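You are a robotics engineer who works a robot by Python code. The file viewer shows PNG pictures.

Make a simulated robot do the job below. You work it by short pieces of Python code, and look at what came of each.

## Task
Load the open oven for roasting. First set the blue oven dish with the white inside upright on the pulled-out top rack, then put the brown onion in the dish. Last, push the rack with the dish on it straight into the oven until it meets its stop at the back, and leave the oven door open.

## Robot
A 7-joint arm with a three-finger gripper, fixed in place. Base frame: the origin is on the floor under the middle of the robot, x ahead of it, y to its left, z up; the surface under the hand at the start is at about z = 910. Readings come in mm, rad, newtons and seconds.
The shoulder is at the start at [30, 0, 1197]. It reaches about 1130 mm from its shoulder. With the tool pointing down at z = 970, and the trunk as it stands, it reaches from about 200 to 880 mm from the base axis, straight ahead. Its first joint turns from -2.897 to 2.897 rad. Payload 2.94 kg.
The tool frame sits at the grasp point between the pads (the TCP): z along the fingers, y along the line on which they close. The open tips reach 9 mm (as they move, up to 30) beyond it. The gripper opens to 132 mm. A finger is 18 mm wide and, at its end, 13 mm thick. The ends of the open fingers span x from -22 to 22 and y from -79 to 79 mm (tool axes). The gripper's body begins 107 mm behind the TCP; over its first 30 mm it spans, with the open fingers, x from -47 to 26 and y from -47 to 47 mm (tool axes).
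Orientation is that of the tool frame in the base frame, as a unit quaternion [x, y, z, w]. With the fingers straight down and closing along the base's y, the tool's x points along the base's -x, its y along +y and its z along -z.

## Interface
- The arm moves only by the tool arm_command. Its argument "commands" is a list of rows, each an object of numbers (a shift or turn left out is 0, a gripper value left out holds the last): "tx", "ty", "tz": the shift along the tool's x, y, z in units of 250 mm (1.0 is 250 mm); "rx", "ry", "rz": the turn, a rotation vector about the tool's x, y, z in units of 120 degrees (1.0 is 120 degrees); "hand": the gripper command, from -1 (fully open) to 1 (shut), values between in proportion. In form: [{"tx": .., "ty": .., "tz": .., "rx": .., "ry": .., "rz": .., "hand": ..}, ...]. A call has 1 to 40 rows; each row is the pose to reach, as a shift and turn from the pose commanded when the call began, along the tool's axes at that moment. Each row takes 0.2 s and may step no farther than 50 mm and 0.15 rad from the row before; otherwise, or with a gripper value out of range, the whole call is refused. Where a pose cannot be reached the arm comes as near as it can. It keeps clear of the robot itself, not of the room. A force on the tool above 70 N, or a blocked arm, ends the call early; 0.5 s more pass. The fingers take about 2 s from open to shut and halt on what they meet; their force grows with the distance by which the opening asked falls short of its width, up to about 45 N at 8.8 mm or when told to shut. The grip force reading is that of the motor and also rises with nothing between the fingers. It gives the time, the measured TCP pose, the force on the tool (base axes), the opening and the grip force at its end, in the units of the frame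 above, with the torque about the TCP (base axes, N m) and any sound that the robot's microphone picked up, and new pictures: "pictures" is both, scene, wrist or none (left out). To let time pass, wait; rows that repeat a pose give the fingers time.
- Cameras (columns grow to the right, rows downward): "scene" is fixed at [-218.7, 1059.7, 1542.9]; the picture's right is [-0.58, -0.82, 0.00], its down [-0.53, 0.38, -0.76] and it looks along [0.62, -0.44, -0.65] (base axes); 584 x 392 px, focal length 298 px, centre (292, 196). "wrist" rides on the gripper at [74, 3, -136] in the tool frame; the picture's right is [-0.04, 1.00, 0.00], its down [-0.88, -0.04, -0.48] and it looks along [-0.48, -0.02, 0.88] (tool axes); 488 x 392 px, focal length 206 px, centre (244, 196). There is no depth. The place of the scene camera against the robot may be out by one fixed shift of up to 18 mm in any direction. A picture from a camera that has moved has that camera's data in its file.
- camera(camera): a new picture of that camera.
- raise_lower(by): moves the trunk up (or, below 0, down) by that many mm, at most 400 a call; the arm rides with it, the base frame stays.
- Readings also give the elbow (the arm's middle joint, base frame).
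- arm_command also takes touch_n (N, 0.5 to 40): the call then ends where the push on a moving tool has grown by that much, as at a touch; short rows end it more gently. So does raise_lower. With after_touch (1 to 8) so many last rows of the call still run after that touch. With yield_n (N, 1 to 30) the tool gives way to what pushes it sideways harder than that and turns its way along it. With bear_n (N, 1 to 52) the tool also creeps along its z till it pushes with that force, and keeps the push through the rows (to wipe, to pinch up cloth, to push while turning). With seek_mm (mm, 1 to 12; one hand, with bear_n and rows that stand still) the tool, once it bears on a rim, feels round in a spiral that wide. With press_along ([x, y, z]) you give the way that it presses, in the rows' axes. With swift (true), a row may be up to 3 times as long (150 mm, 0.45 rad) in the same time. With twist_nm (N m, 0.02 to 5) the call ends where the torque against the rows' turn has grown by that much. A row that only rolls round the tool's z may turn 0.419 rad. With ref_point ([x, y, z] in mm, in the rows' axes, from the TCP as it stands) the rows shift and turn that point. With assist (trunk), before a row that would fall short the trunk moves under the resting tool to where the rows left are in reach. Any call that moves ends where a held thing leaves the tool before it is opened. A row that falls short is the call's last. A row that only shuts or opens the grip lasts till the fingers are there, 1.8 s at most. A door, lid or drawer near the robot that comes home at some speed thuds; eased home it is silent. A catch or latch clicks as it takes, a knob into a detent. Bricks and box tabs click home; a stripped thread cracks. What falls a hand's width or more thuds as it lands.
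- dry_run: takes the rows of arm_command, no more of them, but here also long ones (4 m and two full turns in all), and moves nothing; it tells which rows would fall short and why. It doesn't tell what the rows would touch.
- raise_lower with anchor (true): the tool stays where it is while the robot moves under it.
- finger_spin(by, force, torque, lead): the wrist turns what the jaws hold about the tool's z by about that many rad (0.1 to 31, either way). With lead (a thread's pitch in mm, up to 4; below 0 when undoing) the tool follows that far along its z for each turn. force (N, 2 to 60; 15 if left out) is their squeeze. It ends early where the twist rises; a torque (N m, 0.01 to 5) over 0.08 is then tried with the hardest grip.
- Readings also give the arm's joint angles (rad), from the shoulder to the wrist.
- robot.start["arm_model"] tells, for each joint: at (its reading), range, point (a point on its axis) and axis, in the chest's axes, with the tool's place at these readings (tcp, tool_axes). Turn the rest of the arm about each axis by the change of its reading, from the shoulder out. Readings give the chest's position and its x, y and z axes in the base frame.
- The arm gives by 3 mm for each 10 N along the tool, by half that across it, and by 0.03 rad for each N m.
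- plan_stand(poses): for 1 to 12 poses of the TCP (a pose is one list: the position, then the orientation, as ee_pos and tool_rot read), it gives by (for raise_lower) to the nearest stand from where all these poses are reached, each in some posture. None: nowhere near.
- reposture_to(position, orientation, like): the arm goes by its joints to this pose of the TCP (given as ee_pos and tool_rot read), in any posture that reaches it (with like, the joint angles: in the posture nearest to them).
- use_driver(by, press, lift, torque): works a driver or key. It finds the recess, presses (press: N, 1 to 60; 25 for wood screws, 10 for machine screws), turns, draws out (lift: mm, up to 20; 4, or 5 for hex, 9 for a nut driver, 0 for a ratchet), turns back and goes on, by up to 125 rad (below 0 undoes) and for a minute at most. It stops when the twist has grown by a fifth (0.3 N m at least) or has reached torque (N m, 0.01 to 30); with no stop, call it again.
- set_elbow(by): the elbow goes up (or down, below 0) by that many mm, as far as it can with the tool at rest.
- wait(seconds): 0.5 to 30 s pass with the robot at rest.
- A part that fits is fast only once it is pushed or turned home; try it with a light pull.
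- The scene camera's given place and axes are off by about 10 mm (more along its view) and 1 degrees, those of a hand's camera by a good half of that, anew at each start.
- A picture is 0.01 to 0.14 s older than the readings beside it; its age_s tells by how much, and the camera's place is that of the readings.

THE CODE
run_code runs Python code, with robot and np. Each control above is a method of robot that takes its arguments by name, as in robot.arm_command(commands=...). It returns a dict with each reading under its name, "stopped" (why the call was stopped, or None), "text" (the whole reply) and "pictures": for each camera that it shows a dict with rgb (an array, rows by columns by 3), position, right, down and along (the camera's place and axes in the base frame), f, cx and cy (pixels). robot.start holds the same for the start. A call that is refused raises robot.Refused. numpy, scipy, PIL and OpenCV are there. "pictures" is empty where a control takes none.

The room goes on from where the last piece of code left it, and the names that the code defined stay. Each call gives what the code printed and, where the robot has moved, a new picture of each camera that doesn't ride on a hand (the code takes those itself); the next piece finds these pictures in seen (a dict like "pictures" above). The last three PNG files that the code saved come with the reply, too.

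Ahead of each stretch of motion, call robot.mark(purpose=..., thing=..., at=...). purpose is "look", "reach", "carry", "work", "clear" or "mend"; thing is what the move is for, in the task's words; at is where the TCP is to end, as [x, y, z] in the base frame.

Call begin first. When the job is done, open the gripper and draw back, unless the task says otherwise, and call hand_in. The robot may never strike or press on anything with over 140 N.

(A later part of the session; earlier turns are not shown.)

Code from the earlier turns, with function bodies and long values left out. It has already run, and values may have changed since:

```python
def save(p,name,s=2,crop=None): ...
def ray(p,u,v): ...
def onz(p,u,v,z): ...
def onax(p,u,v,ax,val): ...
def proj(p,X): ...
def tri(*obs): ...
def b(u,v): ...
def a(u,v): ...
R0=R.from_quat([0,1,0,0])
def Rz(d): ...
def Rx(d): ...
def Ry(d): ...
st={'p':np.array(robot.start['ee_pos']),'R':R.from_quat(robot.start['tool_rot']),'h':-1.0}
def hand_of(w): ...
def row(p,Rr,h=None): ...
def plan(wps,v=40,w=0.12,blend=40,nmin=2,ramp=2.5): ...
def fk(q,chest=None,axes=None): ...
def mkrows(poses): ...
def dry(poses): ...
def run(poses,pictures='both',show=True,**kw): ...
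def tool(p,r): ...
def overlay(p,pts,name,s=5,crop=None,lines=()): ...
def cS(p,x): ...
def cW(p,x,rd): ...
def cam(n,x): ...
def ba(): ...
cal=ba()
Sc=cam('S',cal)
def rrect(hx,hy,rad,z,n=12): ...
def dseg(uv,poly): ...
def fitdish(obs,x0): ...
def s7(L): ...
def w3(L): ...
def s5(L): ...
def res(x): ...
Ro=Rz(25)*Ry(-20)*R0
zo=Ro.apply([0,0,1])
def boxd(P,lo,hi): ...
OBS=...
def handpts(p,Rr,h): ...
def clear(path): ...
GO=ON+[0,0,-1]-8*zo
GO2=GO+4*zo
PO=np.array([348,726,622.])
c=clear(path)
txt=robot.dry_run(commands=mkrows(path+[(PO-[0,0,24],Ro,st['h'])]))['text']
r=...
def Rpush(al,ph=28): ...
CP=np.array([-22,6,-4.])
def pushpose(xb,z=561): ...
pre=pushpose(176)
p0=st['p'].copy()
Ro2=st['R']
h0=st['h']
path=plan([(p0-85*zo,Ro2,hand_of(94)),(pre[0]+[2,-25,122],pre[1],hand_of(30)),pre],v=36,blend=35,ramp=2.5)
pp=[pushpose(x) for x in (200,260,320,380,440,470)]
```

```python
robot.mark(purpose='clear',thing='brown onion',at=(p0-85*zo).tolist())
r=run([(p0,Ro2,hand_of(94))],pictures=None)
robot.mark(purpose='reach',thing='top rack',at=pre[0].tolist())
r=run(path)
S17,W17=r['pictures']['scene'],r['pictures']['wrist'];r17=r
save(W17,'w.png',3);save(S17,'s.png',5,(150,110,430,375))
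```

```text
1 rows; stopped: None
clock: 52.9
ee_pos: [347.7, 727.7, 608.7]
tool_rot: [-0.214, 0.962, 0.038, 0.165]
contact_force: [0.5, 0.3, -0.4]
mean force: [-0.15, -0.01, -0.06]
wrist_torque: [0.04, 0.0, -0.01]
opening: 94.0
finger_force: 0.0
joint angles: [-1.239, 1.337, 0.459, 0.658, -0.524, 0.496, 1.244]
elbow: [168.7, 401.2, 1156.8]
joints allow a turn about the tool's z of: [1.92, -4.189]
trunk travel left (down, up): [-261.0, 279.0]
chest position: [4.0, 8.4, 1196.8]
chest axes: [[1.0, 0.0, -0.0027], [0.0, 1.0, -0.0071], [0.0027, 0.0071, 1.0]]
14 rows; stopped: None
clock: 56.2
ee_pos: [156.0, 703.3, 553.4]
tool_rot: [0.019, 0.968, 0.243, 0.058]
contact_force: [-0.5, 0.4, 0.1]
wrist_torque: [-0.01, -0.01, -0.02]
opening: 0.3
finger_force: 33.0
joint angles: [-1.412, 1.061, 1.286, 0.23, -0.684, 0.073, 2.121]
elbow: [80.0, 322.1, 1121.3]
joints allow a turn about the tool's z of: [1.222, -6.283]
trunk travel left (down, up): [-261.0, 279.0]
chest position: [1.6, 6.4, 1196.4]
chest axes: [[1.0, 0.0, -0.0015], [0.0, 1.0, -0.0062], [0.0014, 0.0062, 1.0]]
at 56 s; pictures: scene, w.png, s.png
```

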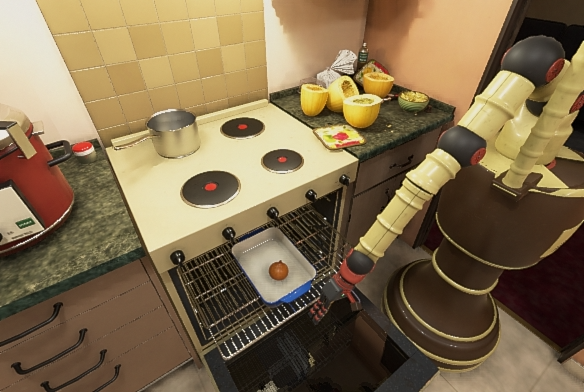

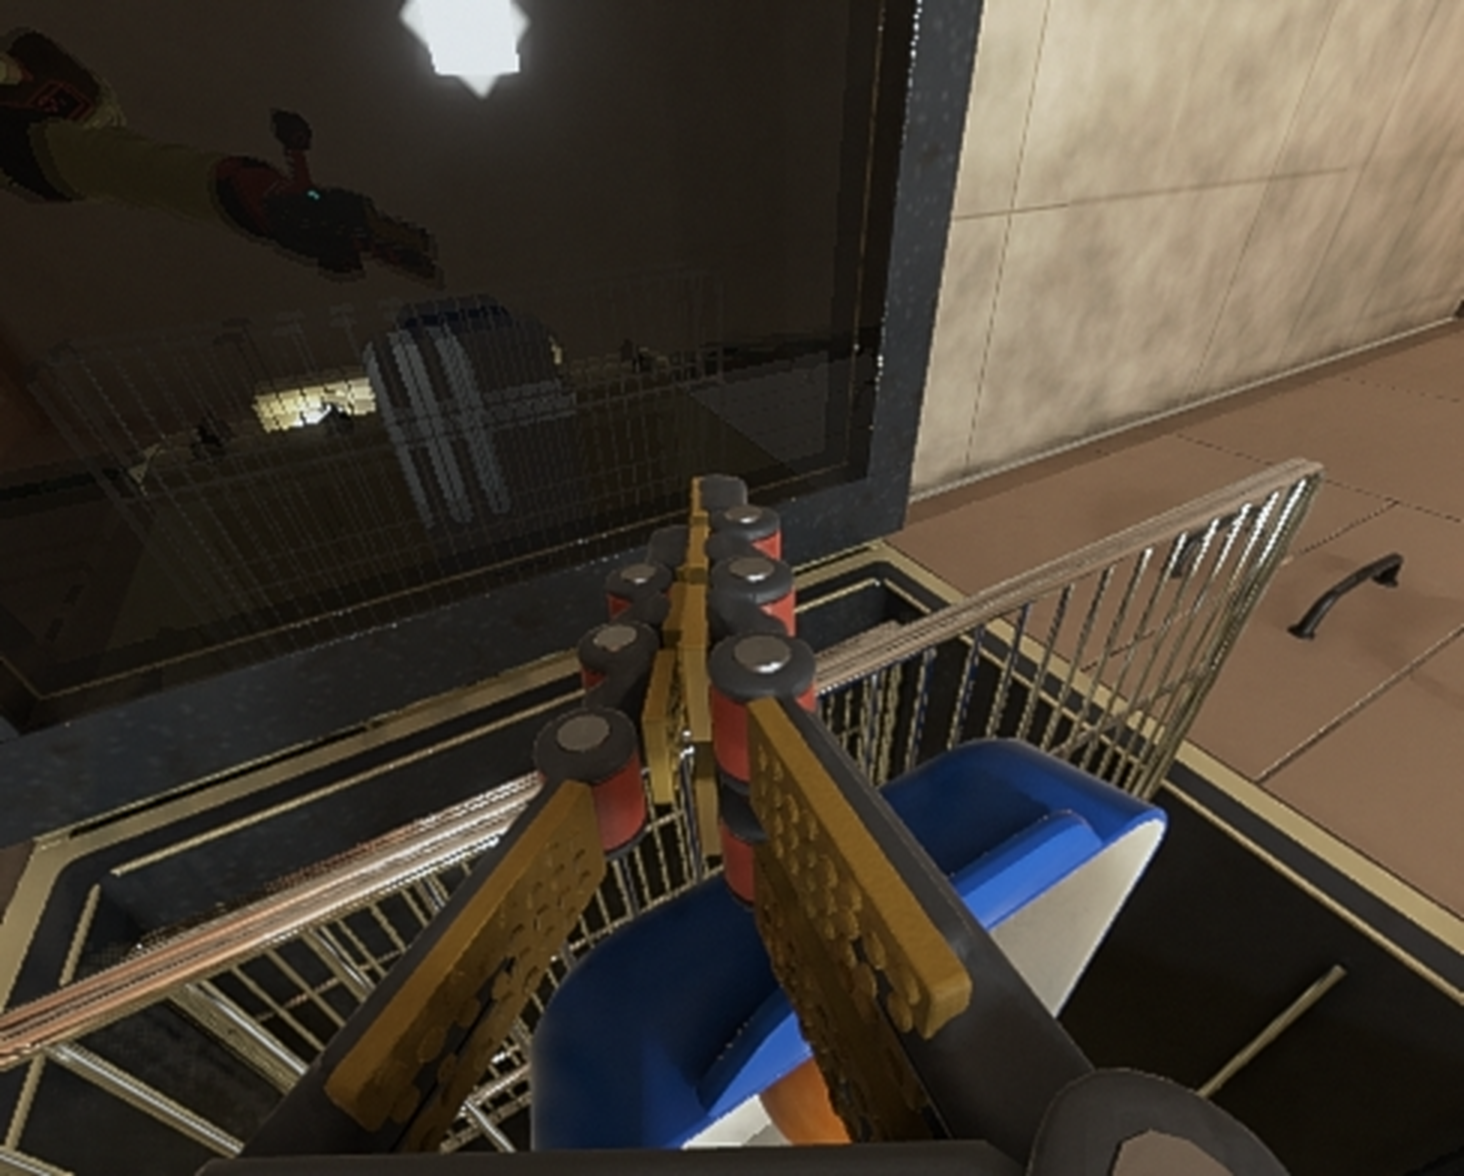

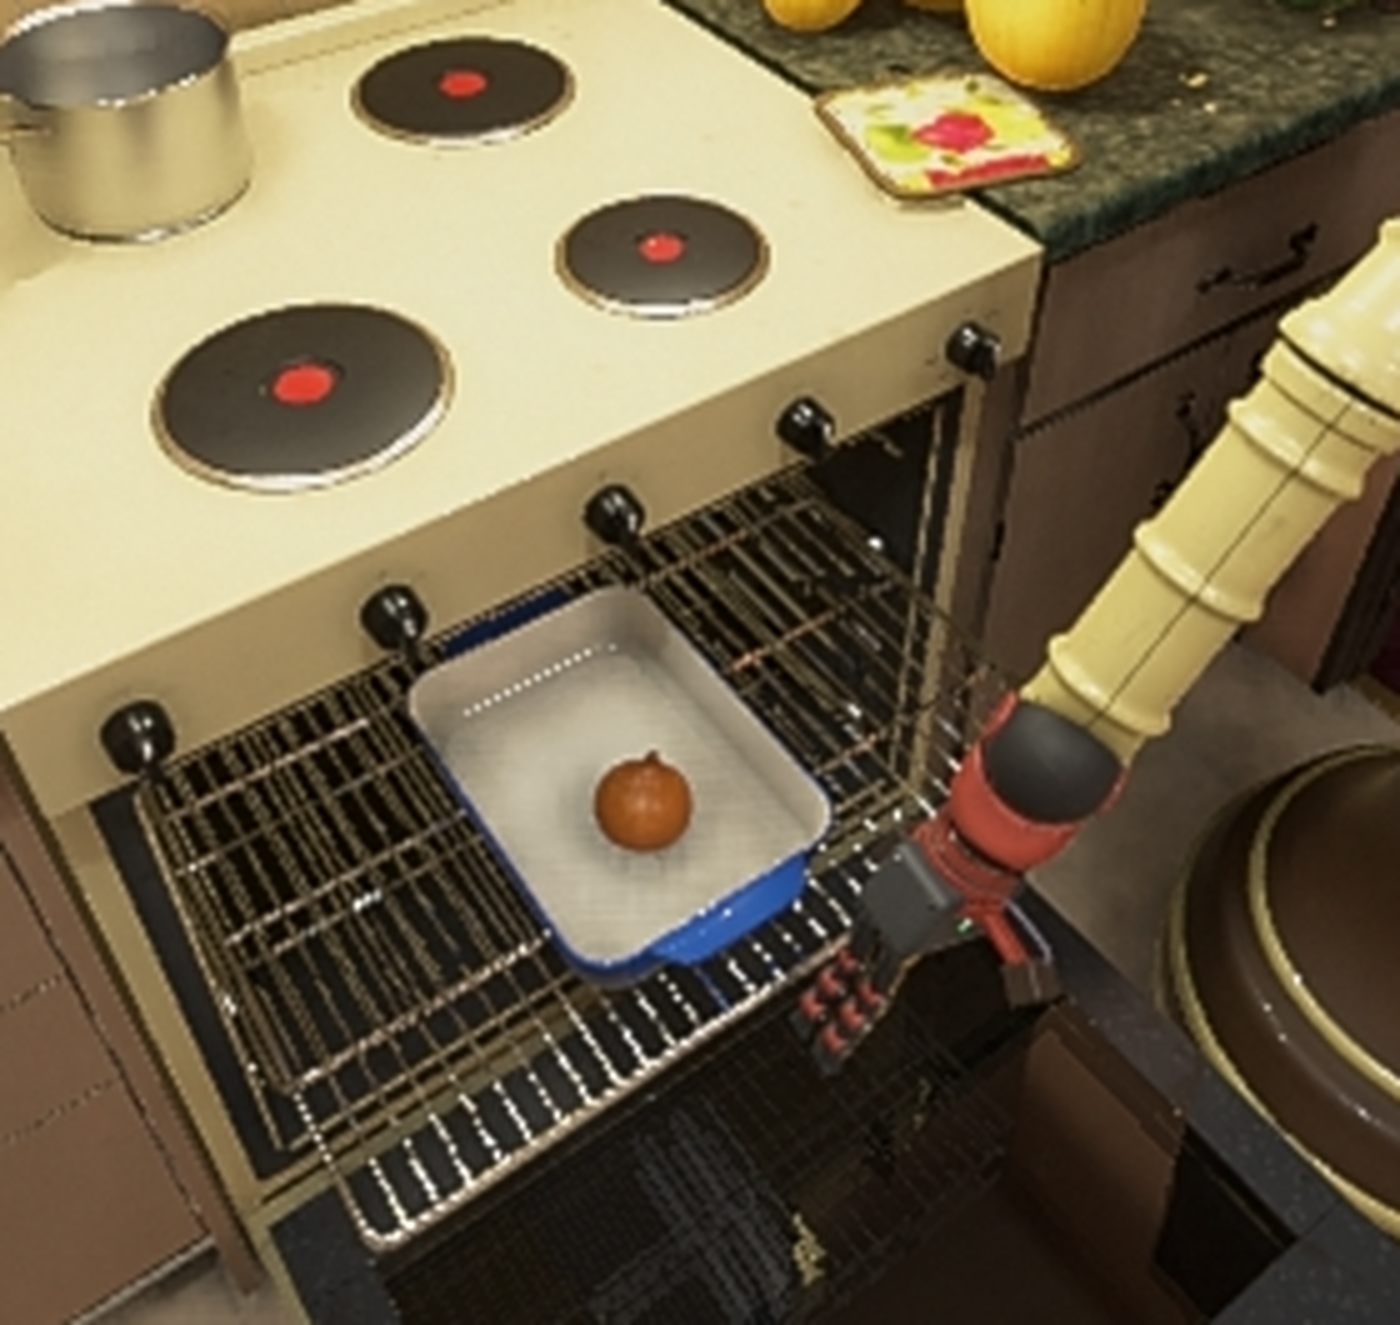

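```python
W17c=cW(W17,cal[6:12],r17)
for z in (552,560,568): print(z,[onz(W17c,u/3,v/3,z)[:2] for u,v in [(0,1015),(0,1065),(500,785),(500,835),(1000,588),(1000,612),(1310,462)]])
robot.mark(purpose='work',thing='top rack',at=pushpose(450)[0].tolist())
xs=[180,185,190,195,201,209,219,231,243,254,262,266]
r=run([pushpose(x) for x in xs])
S18,W18=r['pictures']['scene'],r['pictures']['wrist'];r18=r
save(W18,'w.png',3);save(S18,'s.png',5,(150,110,430,375))
```

```text
552 [array([202.4, 543.3]), array([216.7, 535.4]), array([196.4, 643.6]), array([214.5, 638.9]), array([201.7, 822.4]), array([214.1, 826. ]), array([ 205.5, 1038.7])]
560 [array([193.3, 550.7]), array([206.7, 543.3]), array([187.7, 644.2]), array([204.6, 639.9]), array([192.6, 811. ]), array([204.3, 814.3]), array([ 196.2, 1012.7])]
568 [array([184.2, 558.1]), array([196.6, 551.3]), array([179. , 644.8]), array([194.7, 640.8]), array([183.6, 799.6]), array([194.4, 802.7]), array([186.9, 986.7])]
12 rows; stopped: None
clock: 59.0
ee_pos: [245.8, 705.1, 548.6]
tool_rot: [0.032, 0.963, 0.238, 0.12]
contact_force: [-1.3, -0.4, -0.4]
wrist_torque: [0.0, 0.05, 0.01]
opening: 0.3
finger_force: 32.9
joint angles: [-1.319, 1.136, 1.251, 0.14, -1.002, 0.152, 2.349]
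elbow: [110.9, 316.7, 1095.2]
joints allow a turn about the tool's z of: [0.873, -6.283]
trunk travel left (down, up): [-261.0, 279.0]
chest position: [2.9, 9.1, 1192.5]
chest axes: [[1.0, 0.0, -0.0018], [0.0, 1.0, -0.0063], [0.0018, 0.0063, 1.0]]
at 59 s; pictures: scene, w.png, s.png
```

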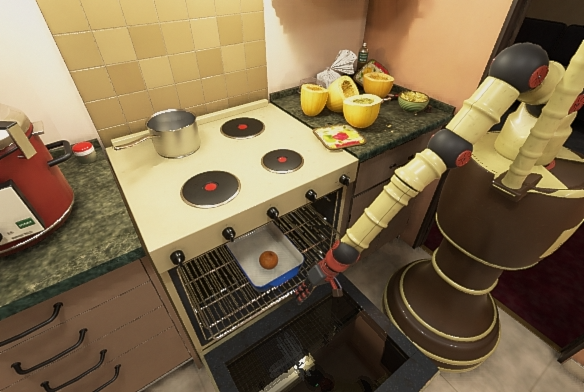

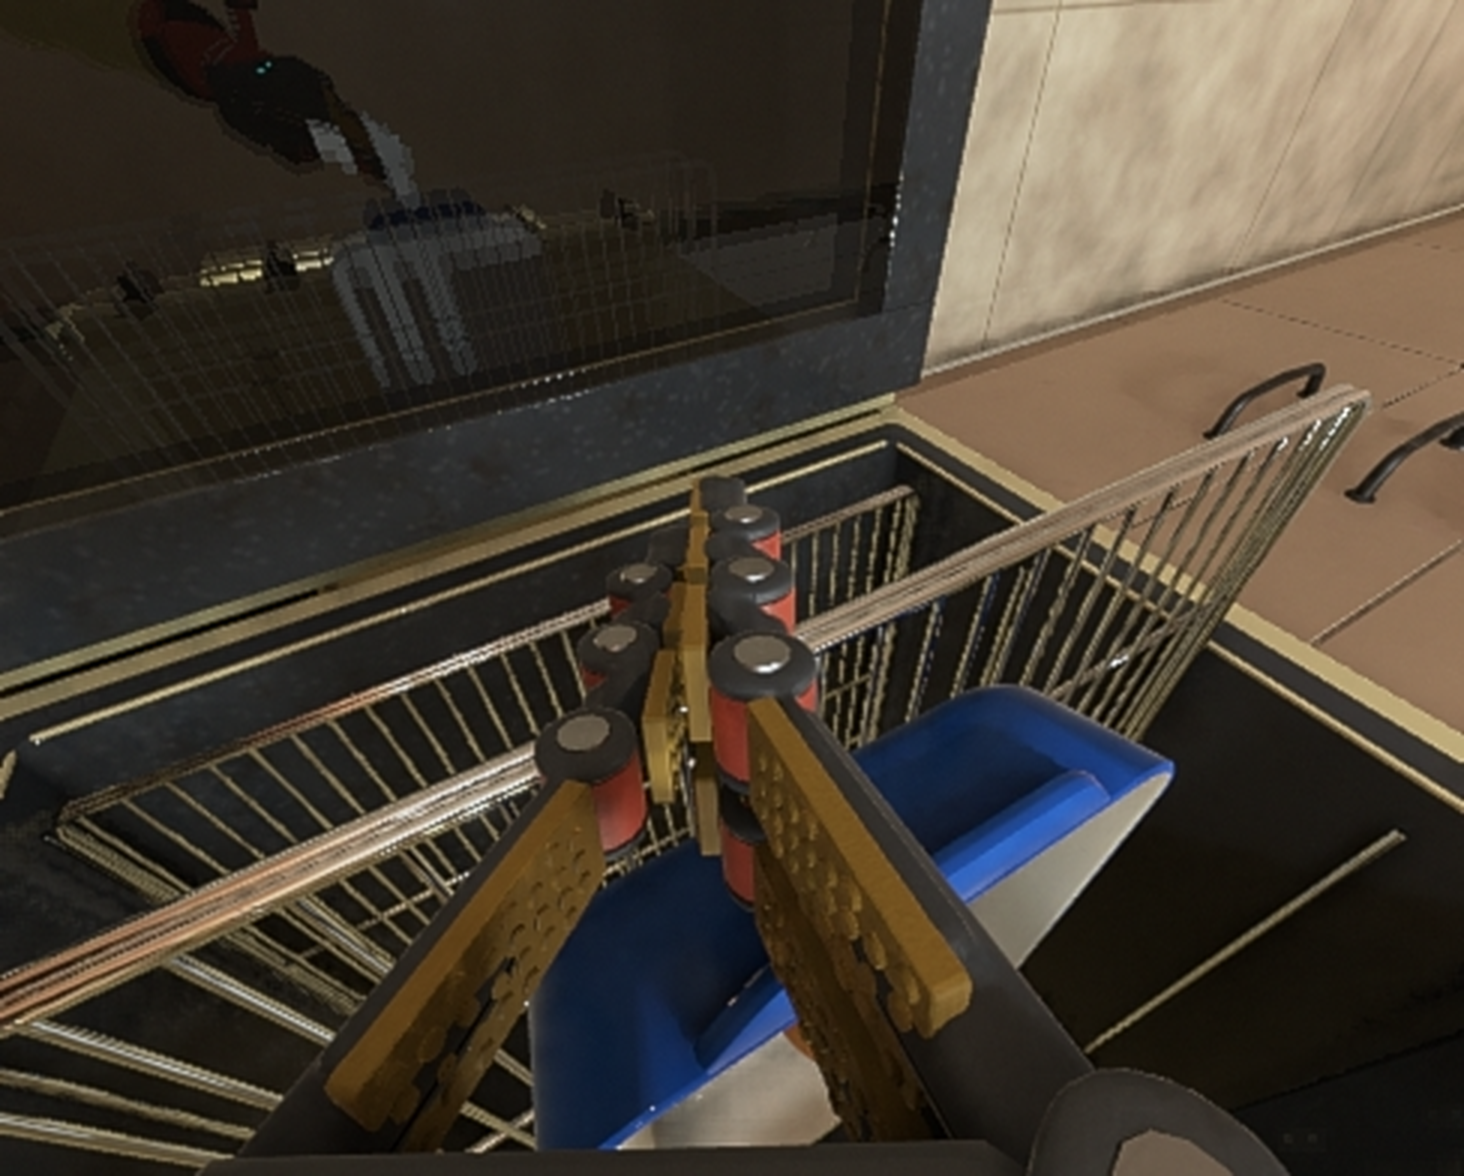

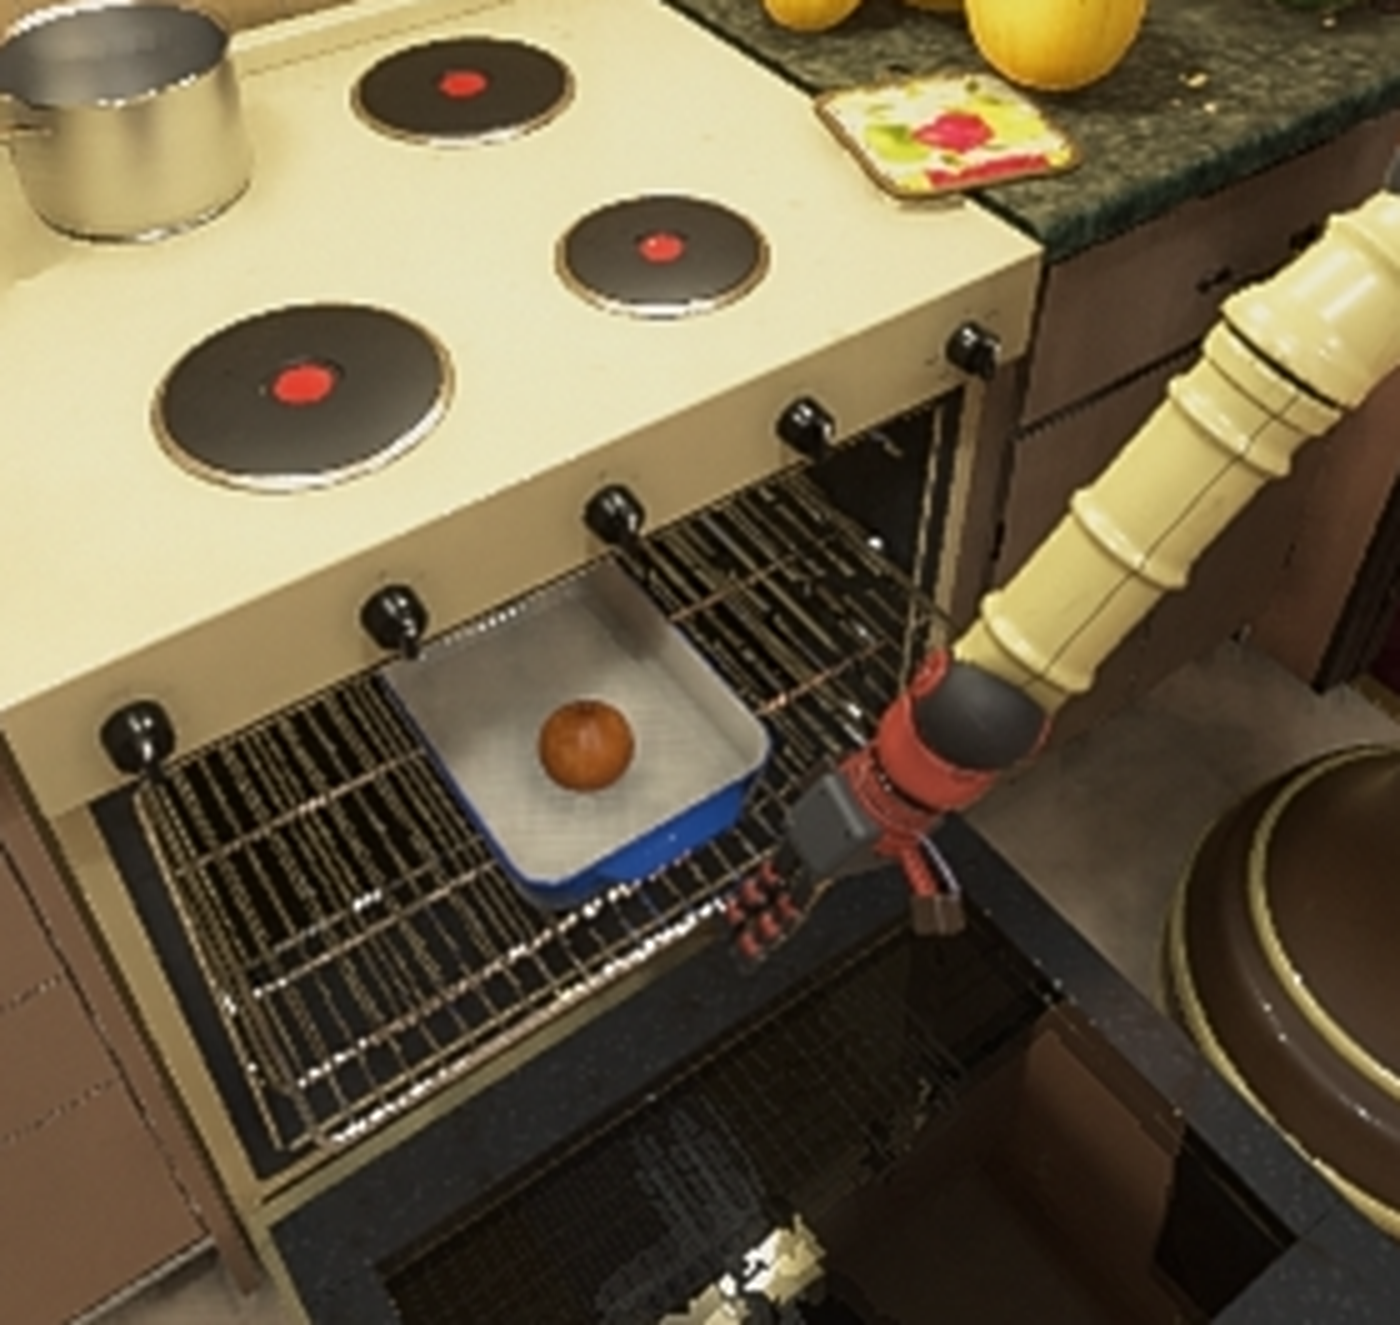

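```python
xs=[270,278,290,305,320,335,350,365,380,394,406,415,421,425]
pp=[pushpose(x) for x in xs]
txt=robot.dry_run(commands=mkrows(pp+[pushpose(475)]))['text'];print(txt)
if 'every row' in txt:
    r=run(pp,pictures=None)
    if not r['stopped'] and r['contact_force'][0]>-20:
        r=run([pushpose(x) for x in np.arange(429,476,4)],touch_n=26)
    S19,W19=r['pictures']['scene'],r['pictures']['wrist'];r19=r
    save(W19,'w.png',3);save(S19,'s.png',5,(150,110,430,375))
```

```text
every row is in reach
14 rows; stopped: None
clock: 62.5
ee_pos: [409.1, 708.0, 543.5]
tool_rot: [0.063, 0.94, 0.232, 0.241]
contact_force: [-1.3, 1.2, -1.3]
wrist_torque: [-0.02, 0.03, 0.06]
opening: 0.3
finger_force: 32.6
joint angles: [-1.178, 1.388, 1.019, 0.012, -1.281, 0.309, 2.484]
elbow: [162.2, 311.2, 1039.9]
joints allow a turn about the tool's z of: [0.524, -6.283]
trunk travel left (down, up): [-261.0, 279.0]
chest position: [3.5, 7.8, 1193.6]
chest axes: [[1.0, 0.0, -0.003], [0.0, 1.0, -0.0065], [0.003, 0.0065, 1.0]]
12 rows; stopped: stopped in row 11: the force on the tool changed by as much as was asked; the commanded pose now lies on the row's line, as far along as the tool got
clock: 65.2
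ee_pos: [432.5, 706.5, 541.8]
tool_rot: [0.06, 0.941, 0.232, 0.238]
contact_force: [-4.5, 1.8, -6.3]
wrist_torque: [-0.06, 0.1, 0.08]
opening: 0.3
finger_force: 33.0
joint angles: [-1.14, 1.4, 0.937, 0.099, -1.337, 0.271, 2.508]
elbow: [178.8, 318.5, 1045.8]
joints allow a turn about the tool's z of: [0.524, -6.283]
trunk travel left (down, up): [-254.0, 286.0]
chest position: [3.3, 9.3, 1189.4]
chest axes: [[1.0, -0.001, -0.0032], [0.001, 1.0, -0.0073], [0.0032, 0.0073, 1.0]]
stopped in row 11: the force on the tool changed by as much as was asked; the commanded pose now lies on the row's line, as far along as the tool got
at 65 s; pictures: scene, w.png, s.png
```

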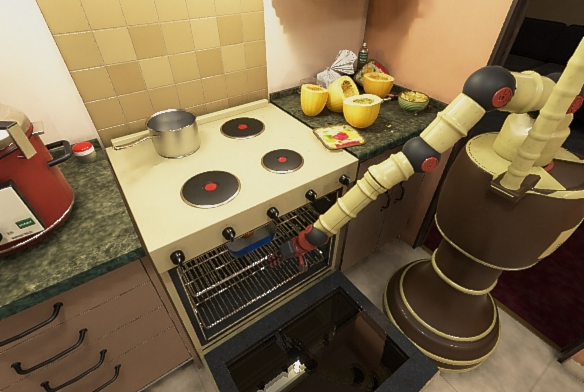

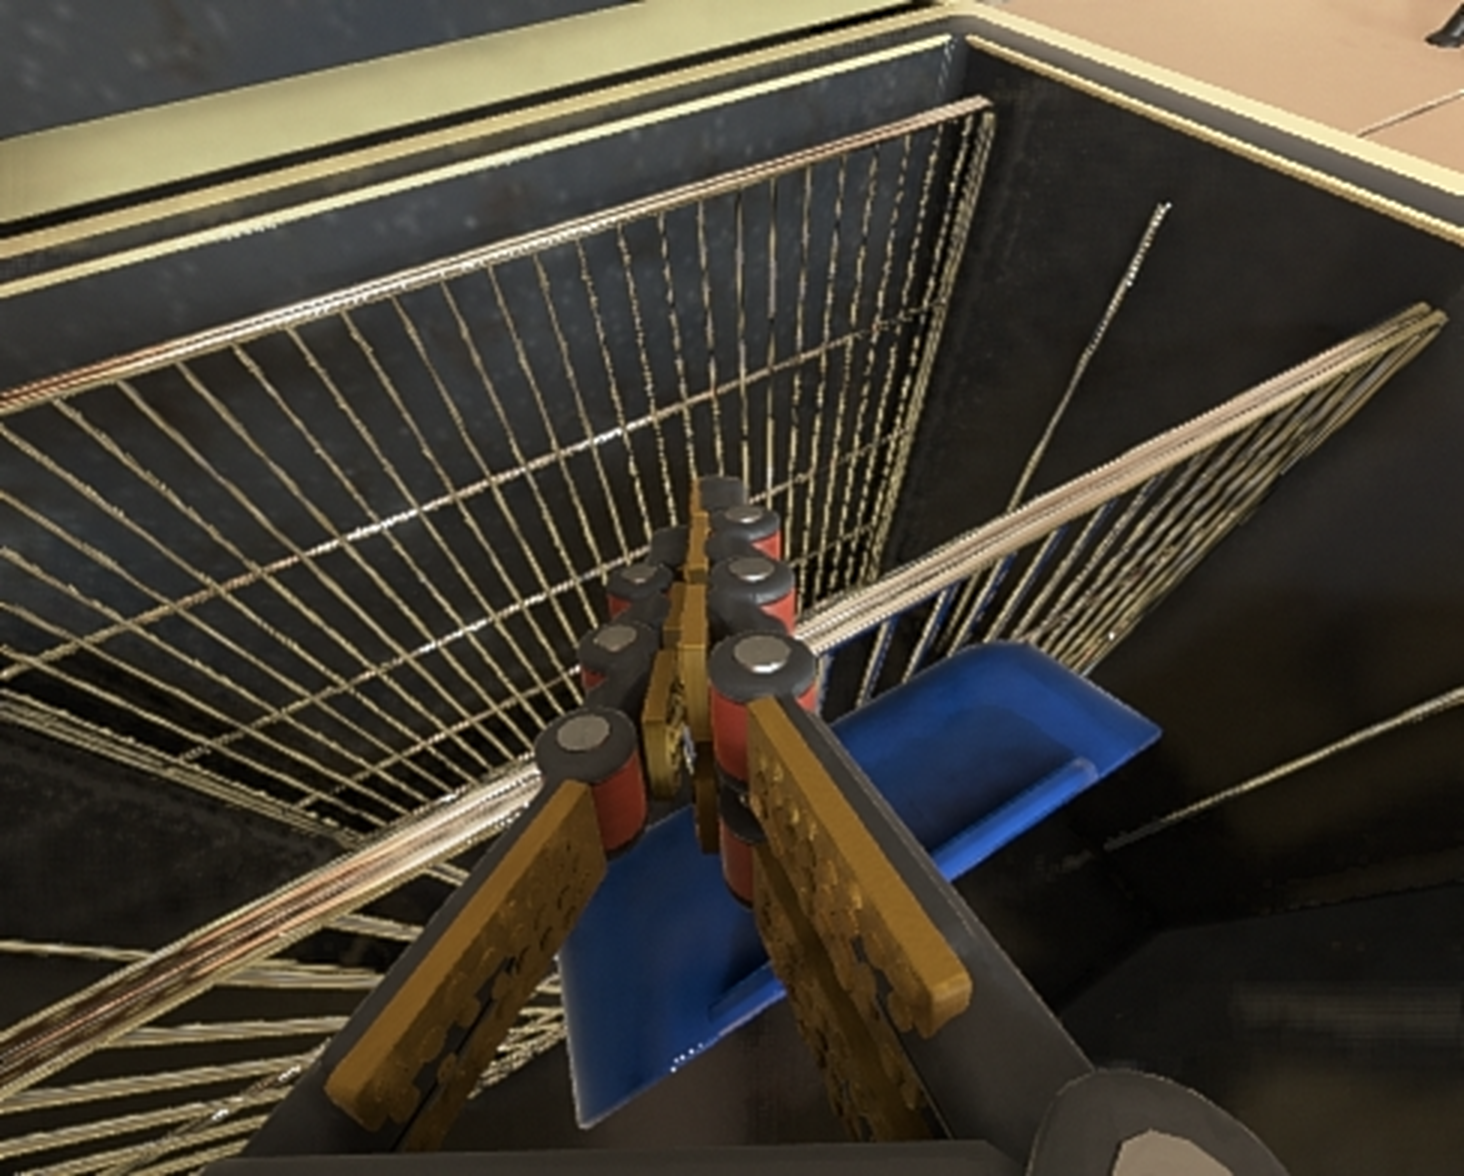

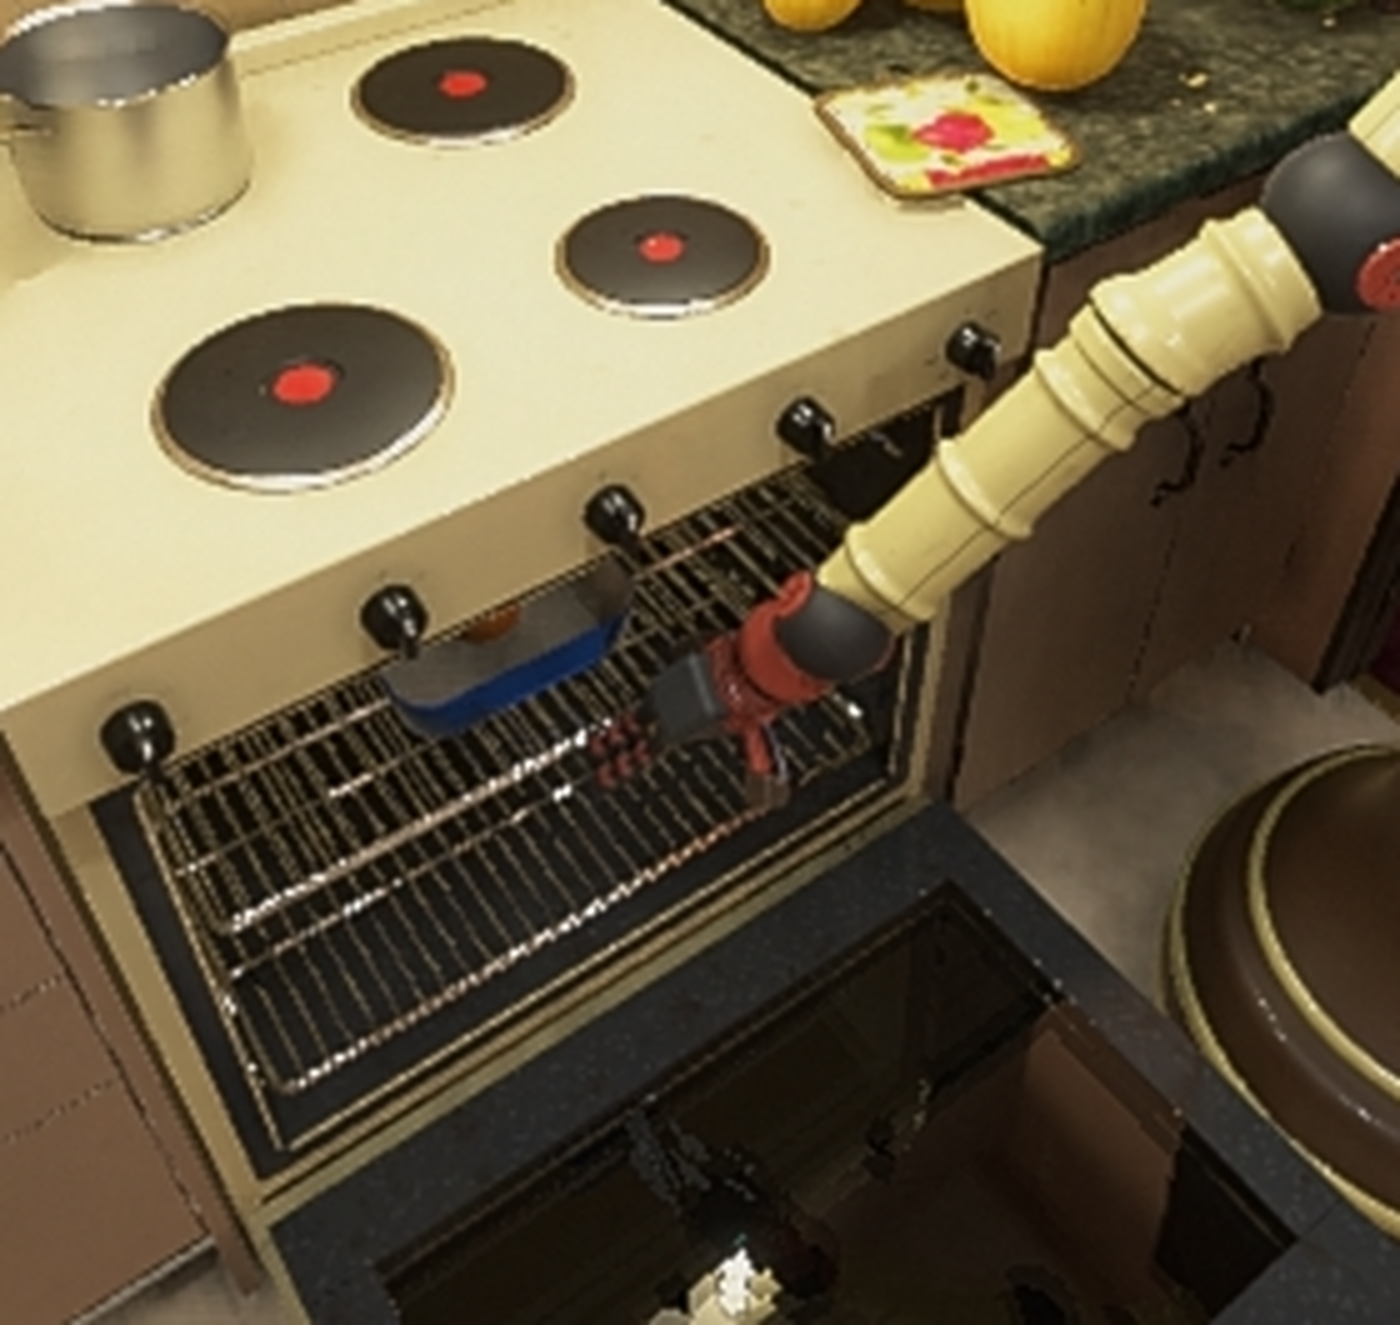

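```python
W19c=cW(W19,cal[6:12],r19);W18c=cW(W18,cal[6:12],r18)
print('lower corner',tri((W19c,990/3,102/3),(W18c,912/3,490/3),(Sc,*s5([(285,1092)])[0])))
print('top corner',tri((W19c,1438/3,312/3),(Sc,*s5([(225,932)])[0])))
print('on y=1020',onax(W19c,990/3,102/3,1,1020),onax(W19c,1438/3,312/3,1,1020))
print('top bar',[onz(W19c,u/3,v/3,562) for u,v in [(0,1062),(400,855),(1000,545),(1400,328)]])
print('lower bar',[onz(W19c,u/3,v/3,322) for u,v in [(0,402),(400,282),(950,113)]])
print('frame',onax(W19c,1400/3,215/3,1,1036),onax(W19c,975/3,40/3,1,1036))
print('handle',onz(W19c,1000/3,825/3,619))
```

```text
lower corner (array([ 457. , 1020.2,  307.2]), [1.9, 4.5, 3.4])
top corner (array([ 453.3, 1019.6,  556.5]), [2.1, 2.1])
on y=1020 [ 456.7 1020.   305. ] [ 455.4 1020.   557.5]
top bar [array([447. , 545.9, 562. ]), array([447.4, 620.7, 562. ]), array([448.7, 791.5, 562. ]), array([441.9, 969.2, 562. ])]
lower bar [array([451.6, 519.7, 322. ]), array([451.2, 670.2, 322. ]), array([448.2, 972.9, 322. ])]
frame [ 438.9 1036.   519.3] [ 439.3 1036.   265.8]
handle [613.8 810.5 619. ]
at 65 s; pictures: none, as the robot has not moved
```

```python
Re=st['R'];E=np.array([265,600,680.])
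path=plan([(st['p']+[-50,-6,8],Re,hand_of(0.5)),(E,Re,-1.0)],v=36,blend=25,ramp=2.5)
txt=robot.dry_run(commands=mkrows(path))['text'];print(txt,clear(path))
if 'every row' in txt:
    robot.mark(purpose='clear',thing='top rack',at=E.tolist())
    r=run(path)
    S20,W20=r['pictures']['scene'],r['pictures']['wrist'];r20=r
    save(W20,'w.png',3);save(S20,'s.png',5,(150,110,430,375))
```

```text
would fall short: row 9, 10 (row 9: joint 3, 7 at its end (1 is at the shoulder); short by 21.0 mm and 0.017 rad; another posture of the arm reaches the last pose; with assist the robot looks for a place from which the rows are in reach) (np.float64(55.4), 'knob1', 0, array([426. , 705.7, 542.8]))
at 65 s; pictures: scene
```

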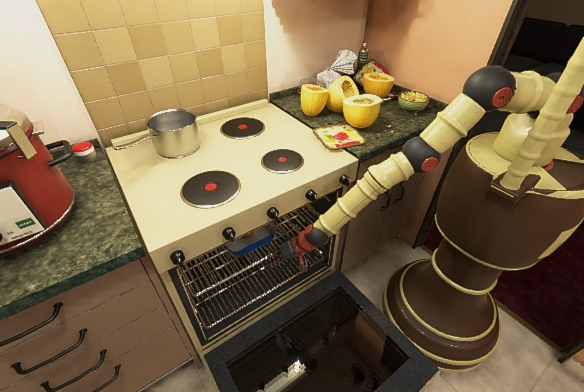

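```python
E=np.array([270,660,670.]);Re2=Rz(20)*Rx(14)*Ry(-30)*R0
path=plan([(st['p']+[-50,-4,8],Re,hand_of(0.5)),(E,Re2,-1.0)],v=36,blend=25,ramp=2.5)
txt=robot.dry_run(commands=mkrows(path))['text'];print(txt,clear(path))
if 'every row' in txt:
    robot.mark(purpose='clear',thing='top rack',at=E.tolist())
    r=run(path+[(E,Re2,-1.0)])
    S20,W20=r['pictures']['scene'],r['pictures']['wrist'];r20=r
    save(W20,'w.png',3);save(S20,'s.png',5,(150,110,430,375))
```

```text
every row is in reach (np.float64(55.5), 'knob1', 0, array([425.9, 706. , 542.9]))
10 rows; stopped: None
clock: 67.6
ee_pos: [269.1, 660.7, 669.1]
tool_rot: [-0.133, 0.948, 0.161, 0.239]
contact_force: [0.5, 0.1, 0.9]
wrist_torque: [-0.06, 0.01, -0.01]
opening: 132.2
finger_force: 0.0
joint angles: [-1.346, 0.661, 1.419, 0.489, -1.36, 0.33, 2.332]
elbow: [98.8, 302.4, 1223.6]
joints allow a turn about the tool's z of: [1.047, -6.283]
trunk travel left (down, up): [-254.0, 286.0]
chest position: [1.3, 8.1, 1190.9]
chest axes: [[1.0, 0.0, -0.0017], [0.0, 1.0, -0.0057], [0.0017, 0.0057, 1.0]]
at 68 s; pictures: scene, w.png, s.png
```

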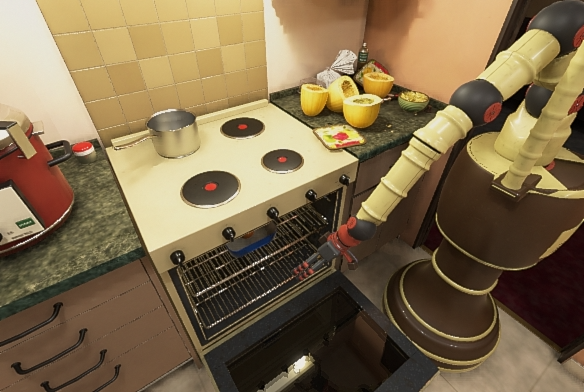

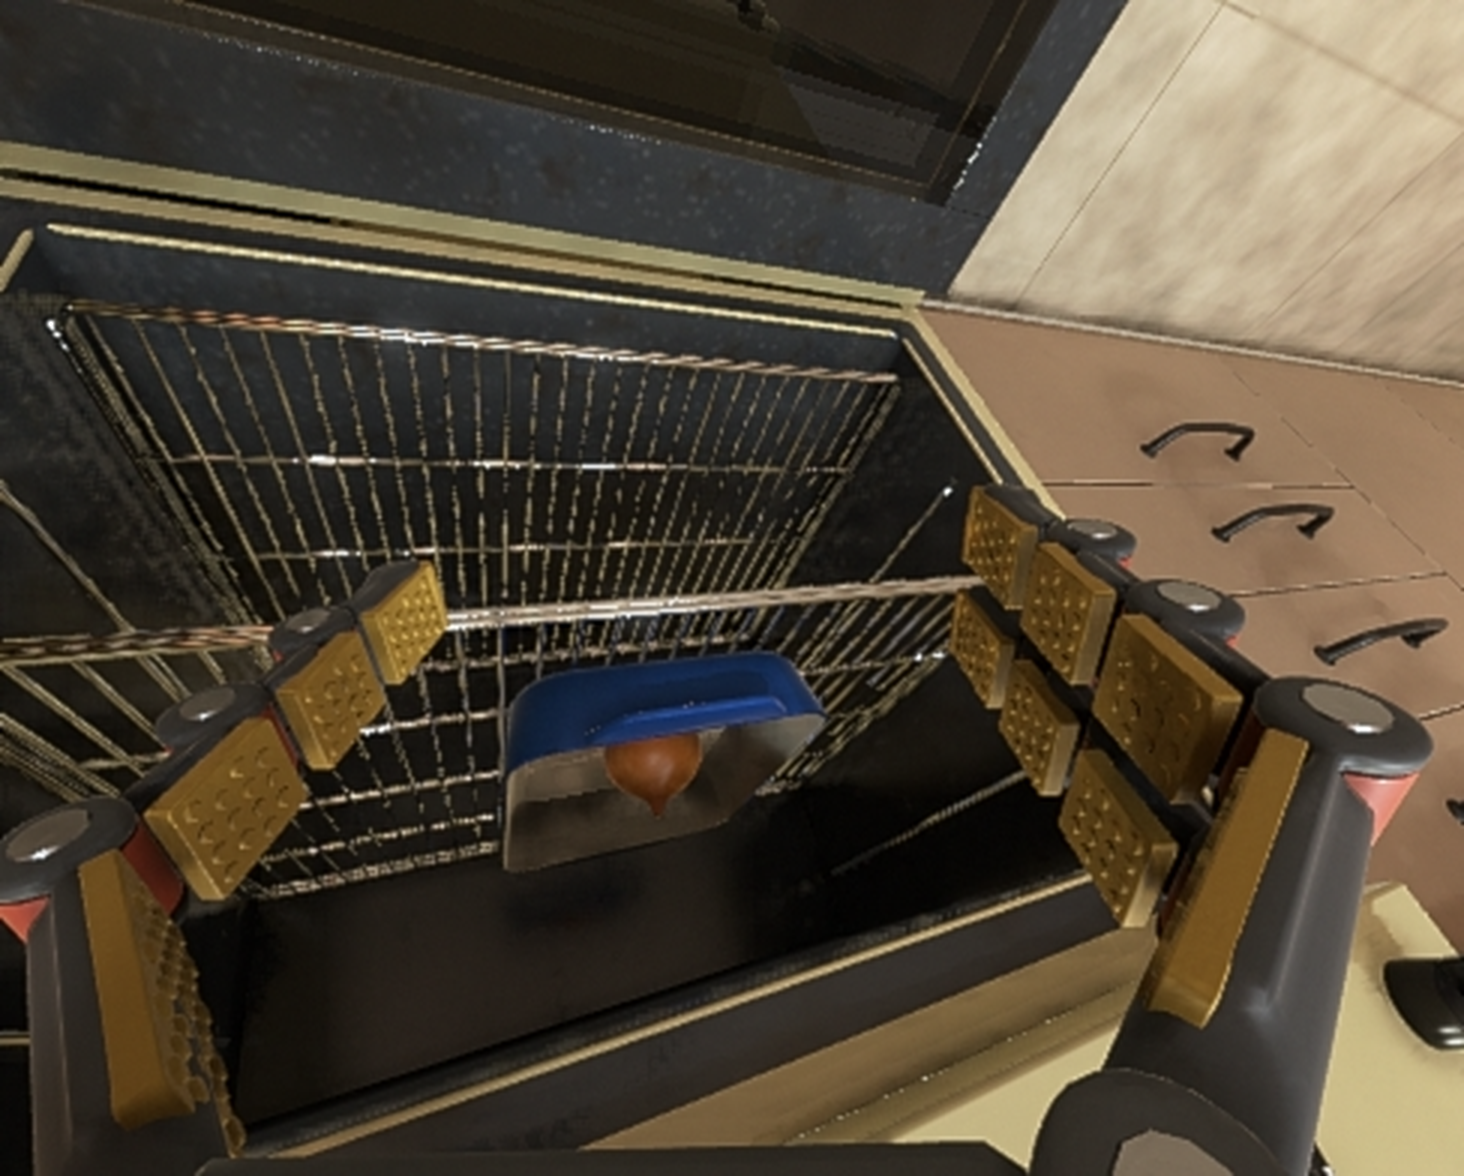

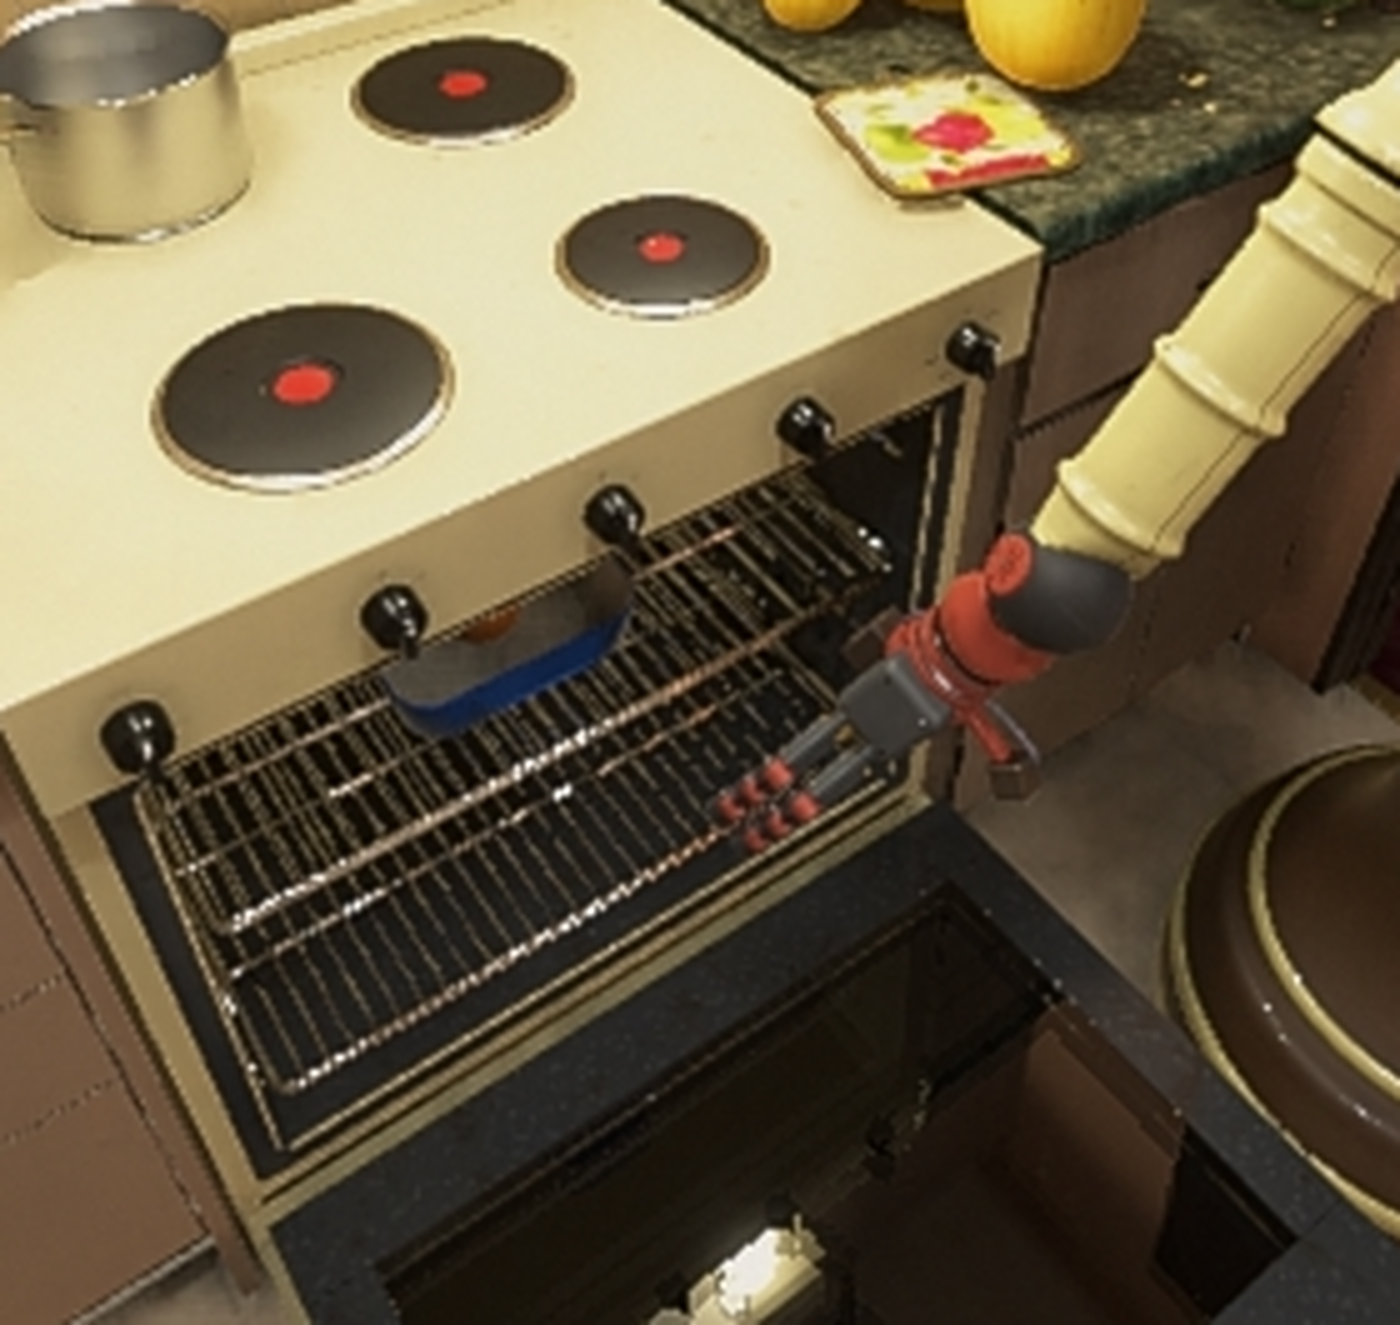

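Request:
hand_in()

```text
Handed in.
```

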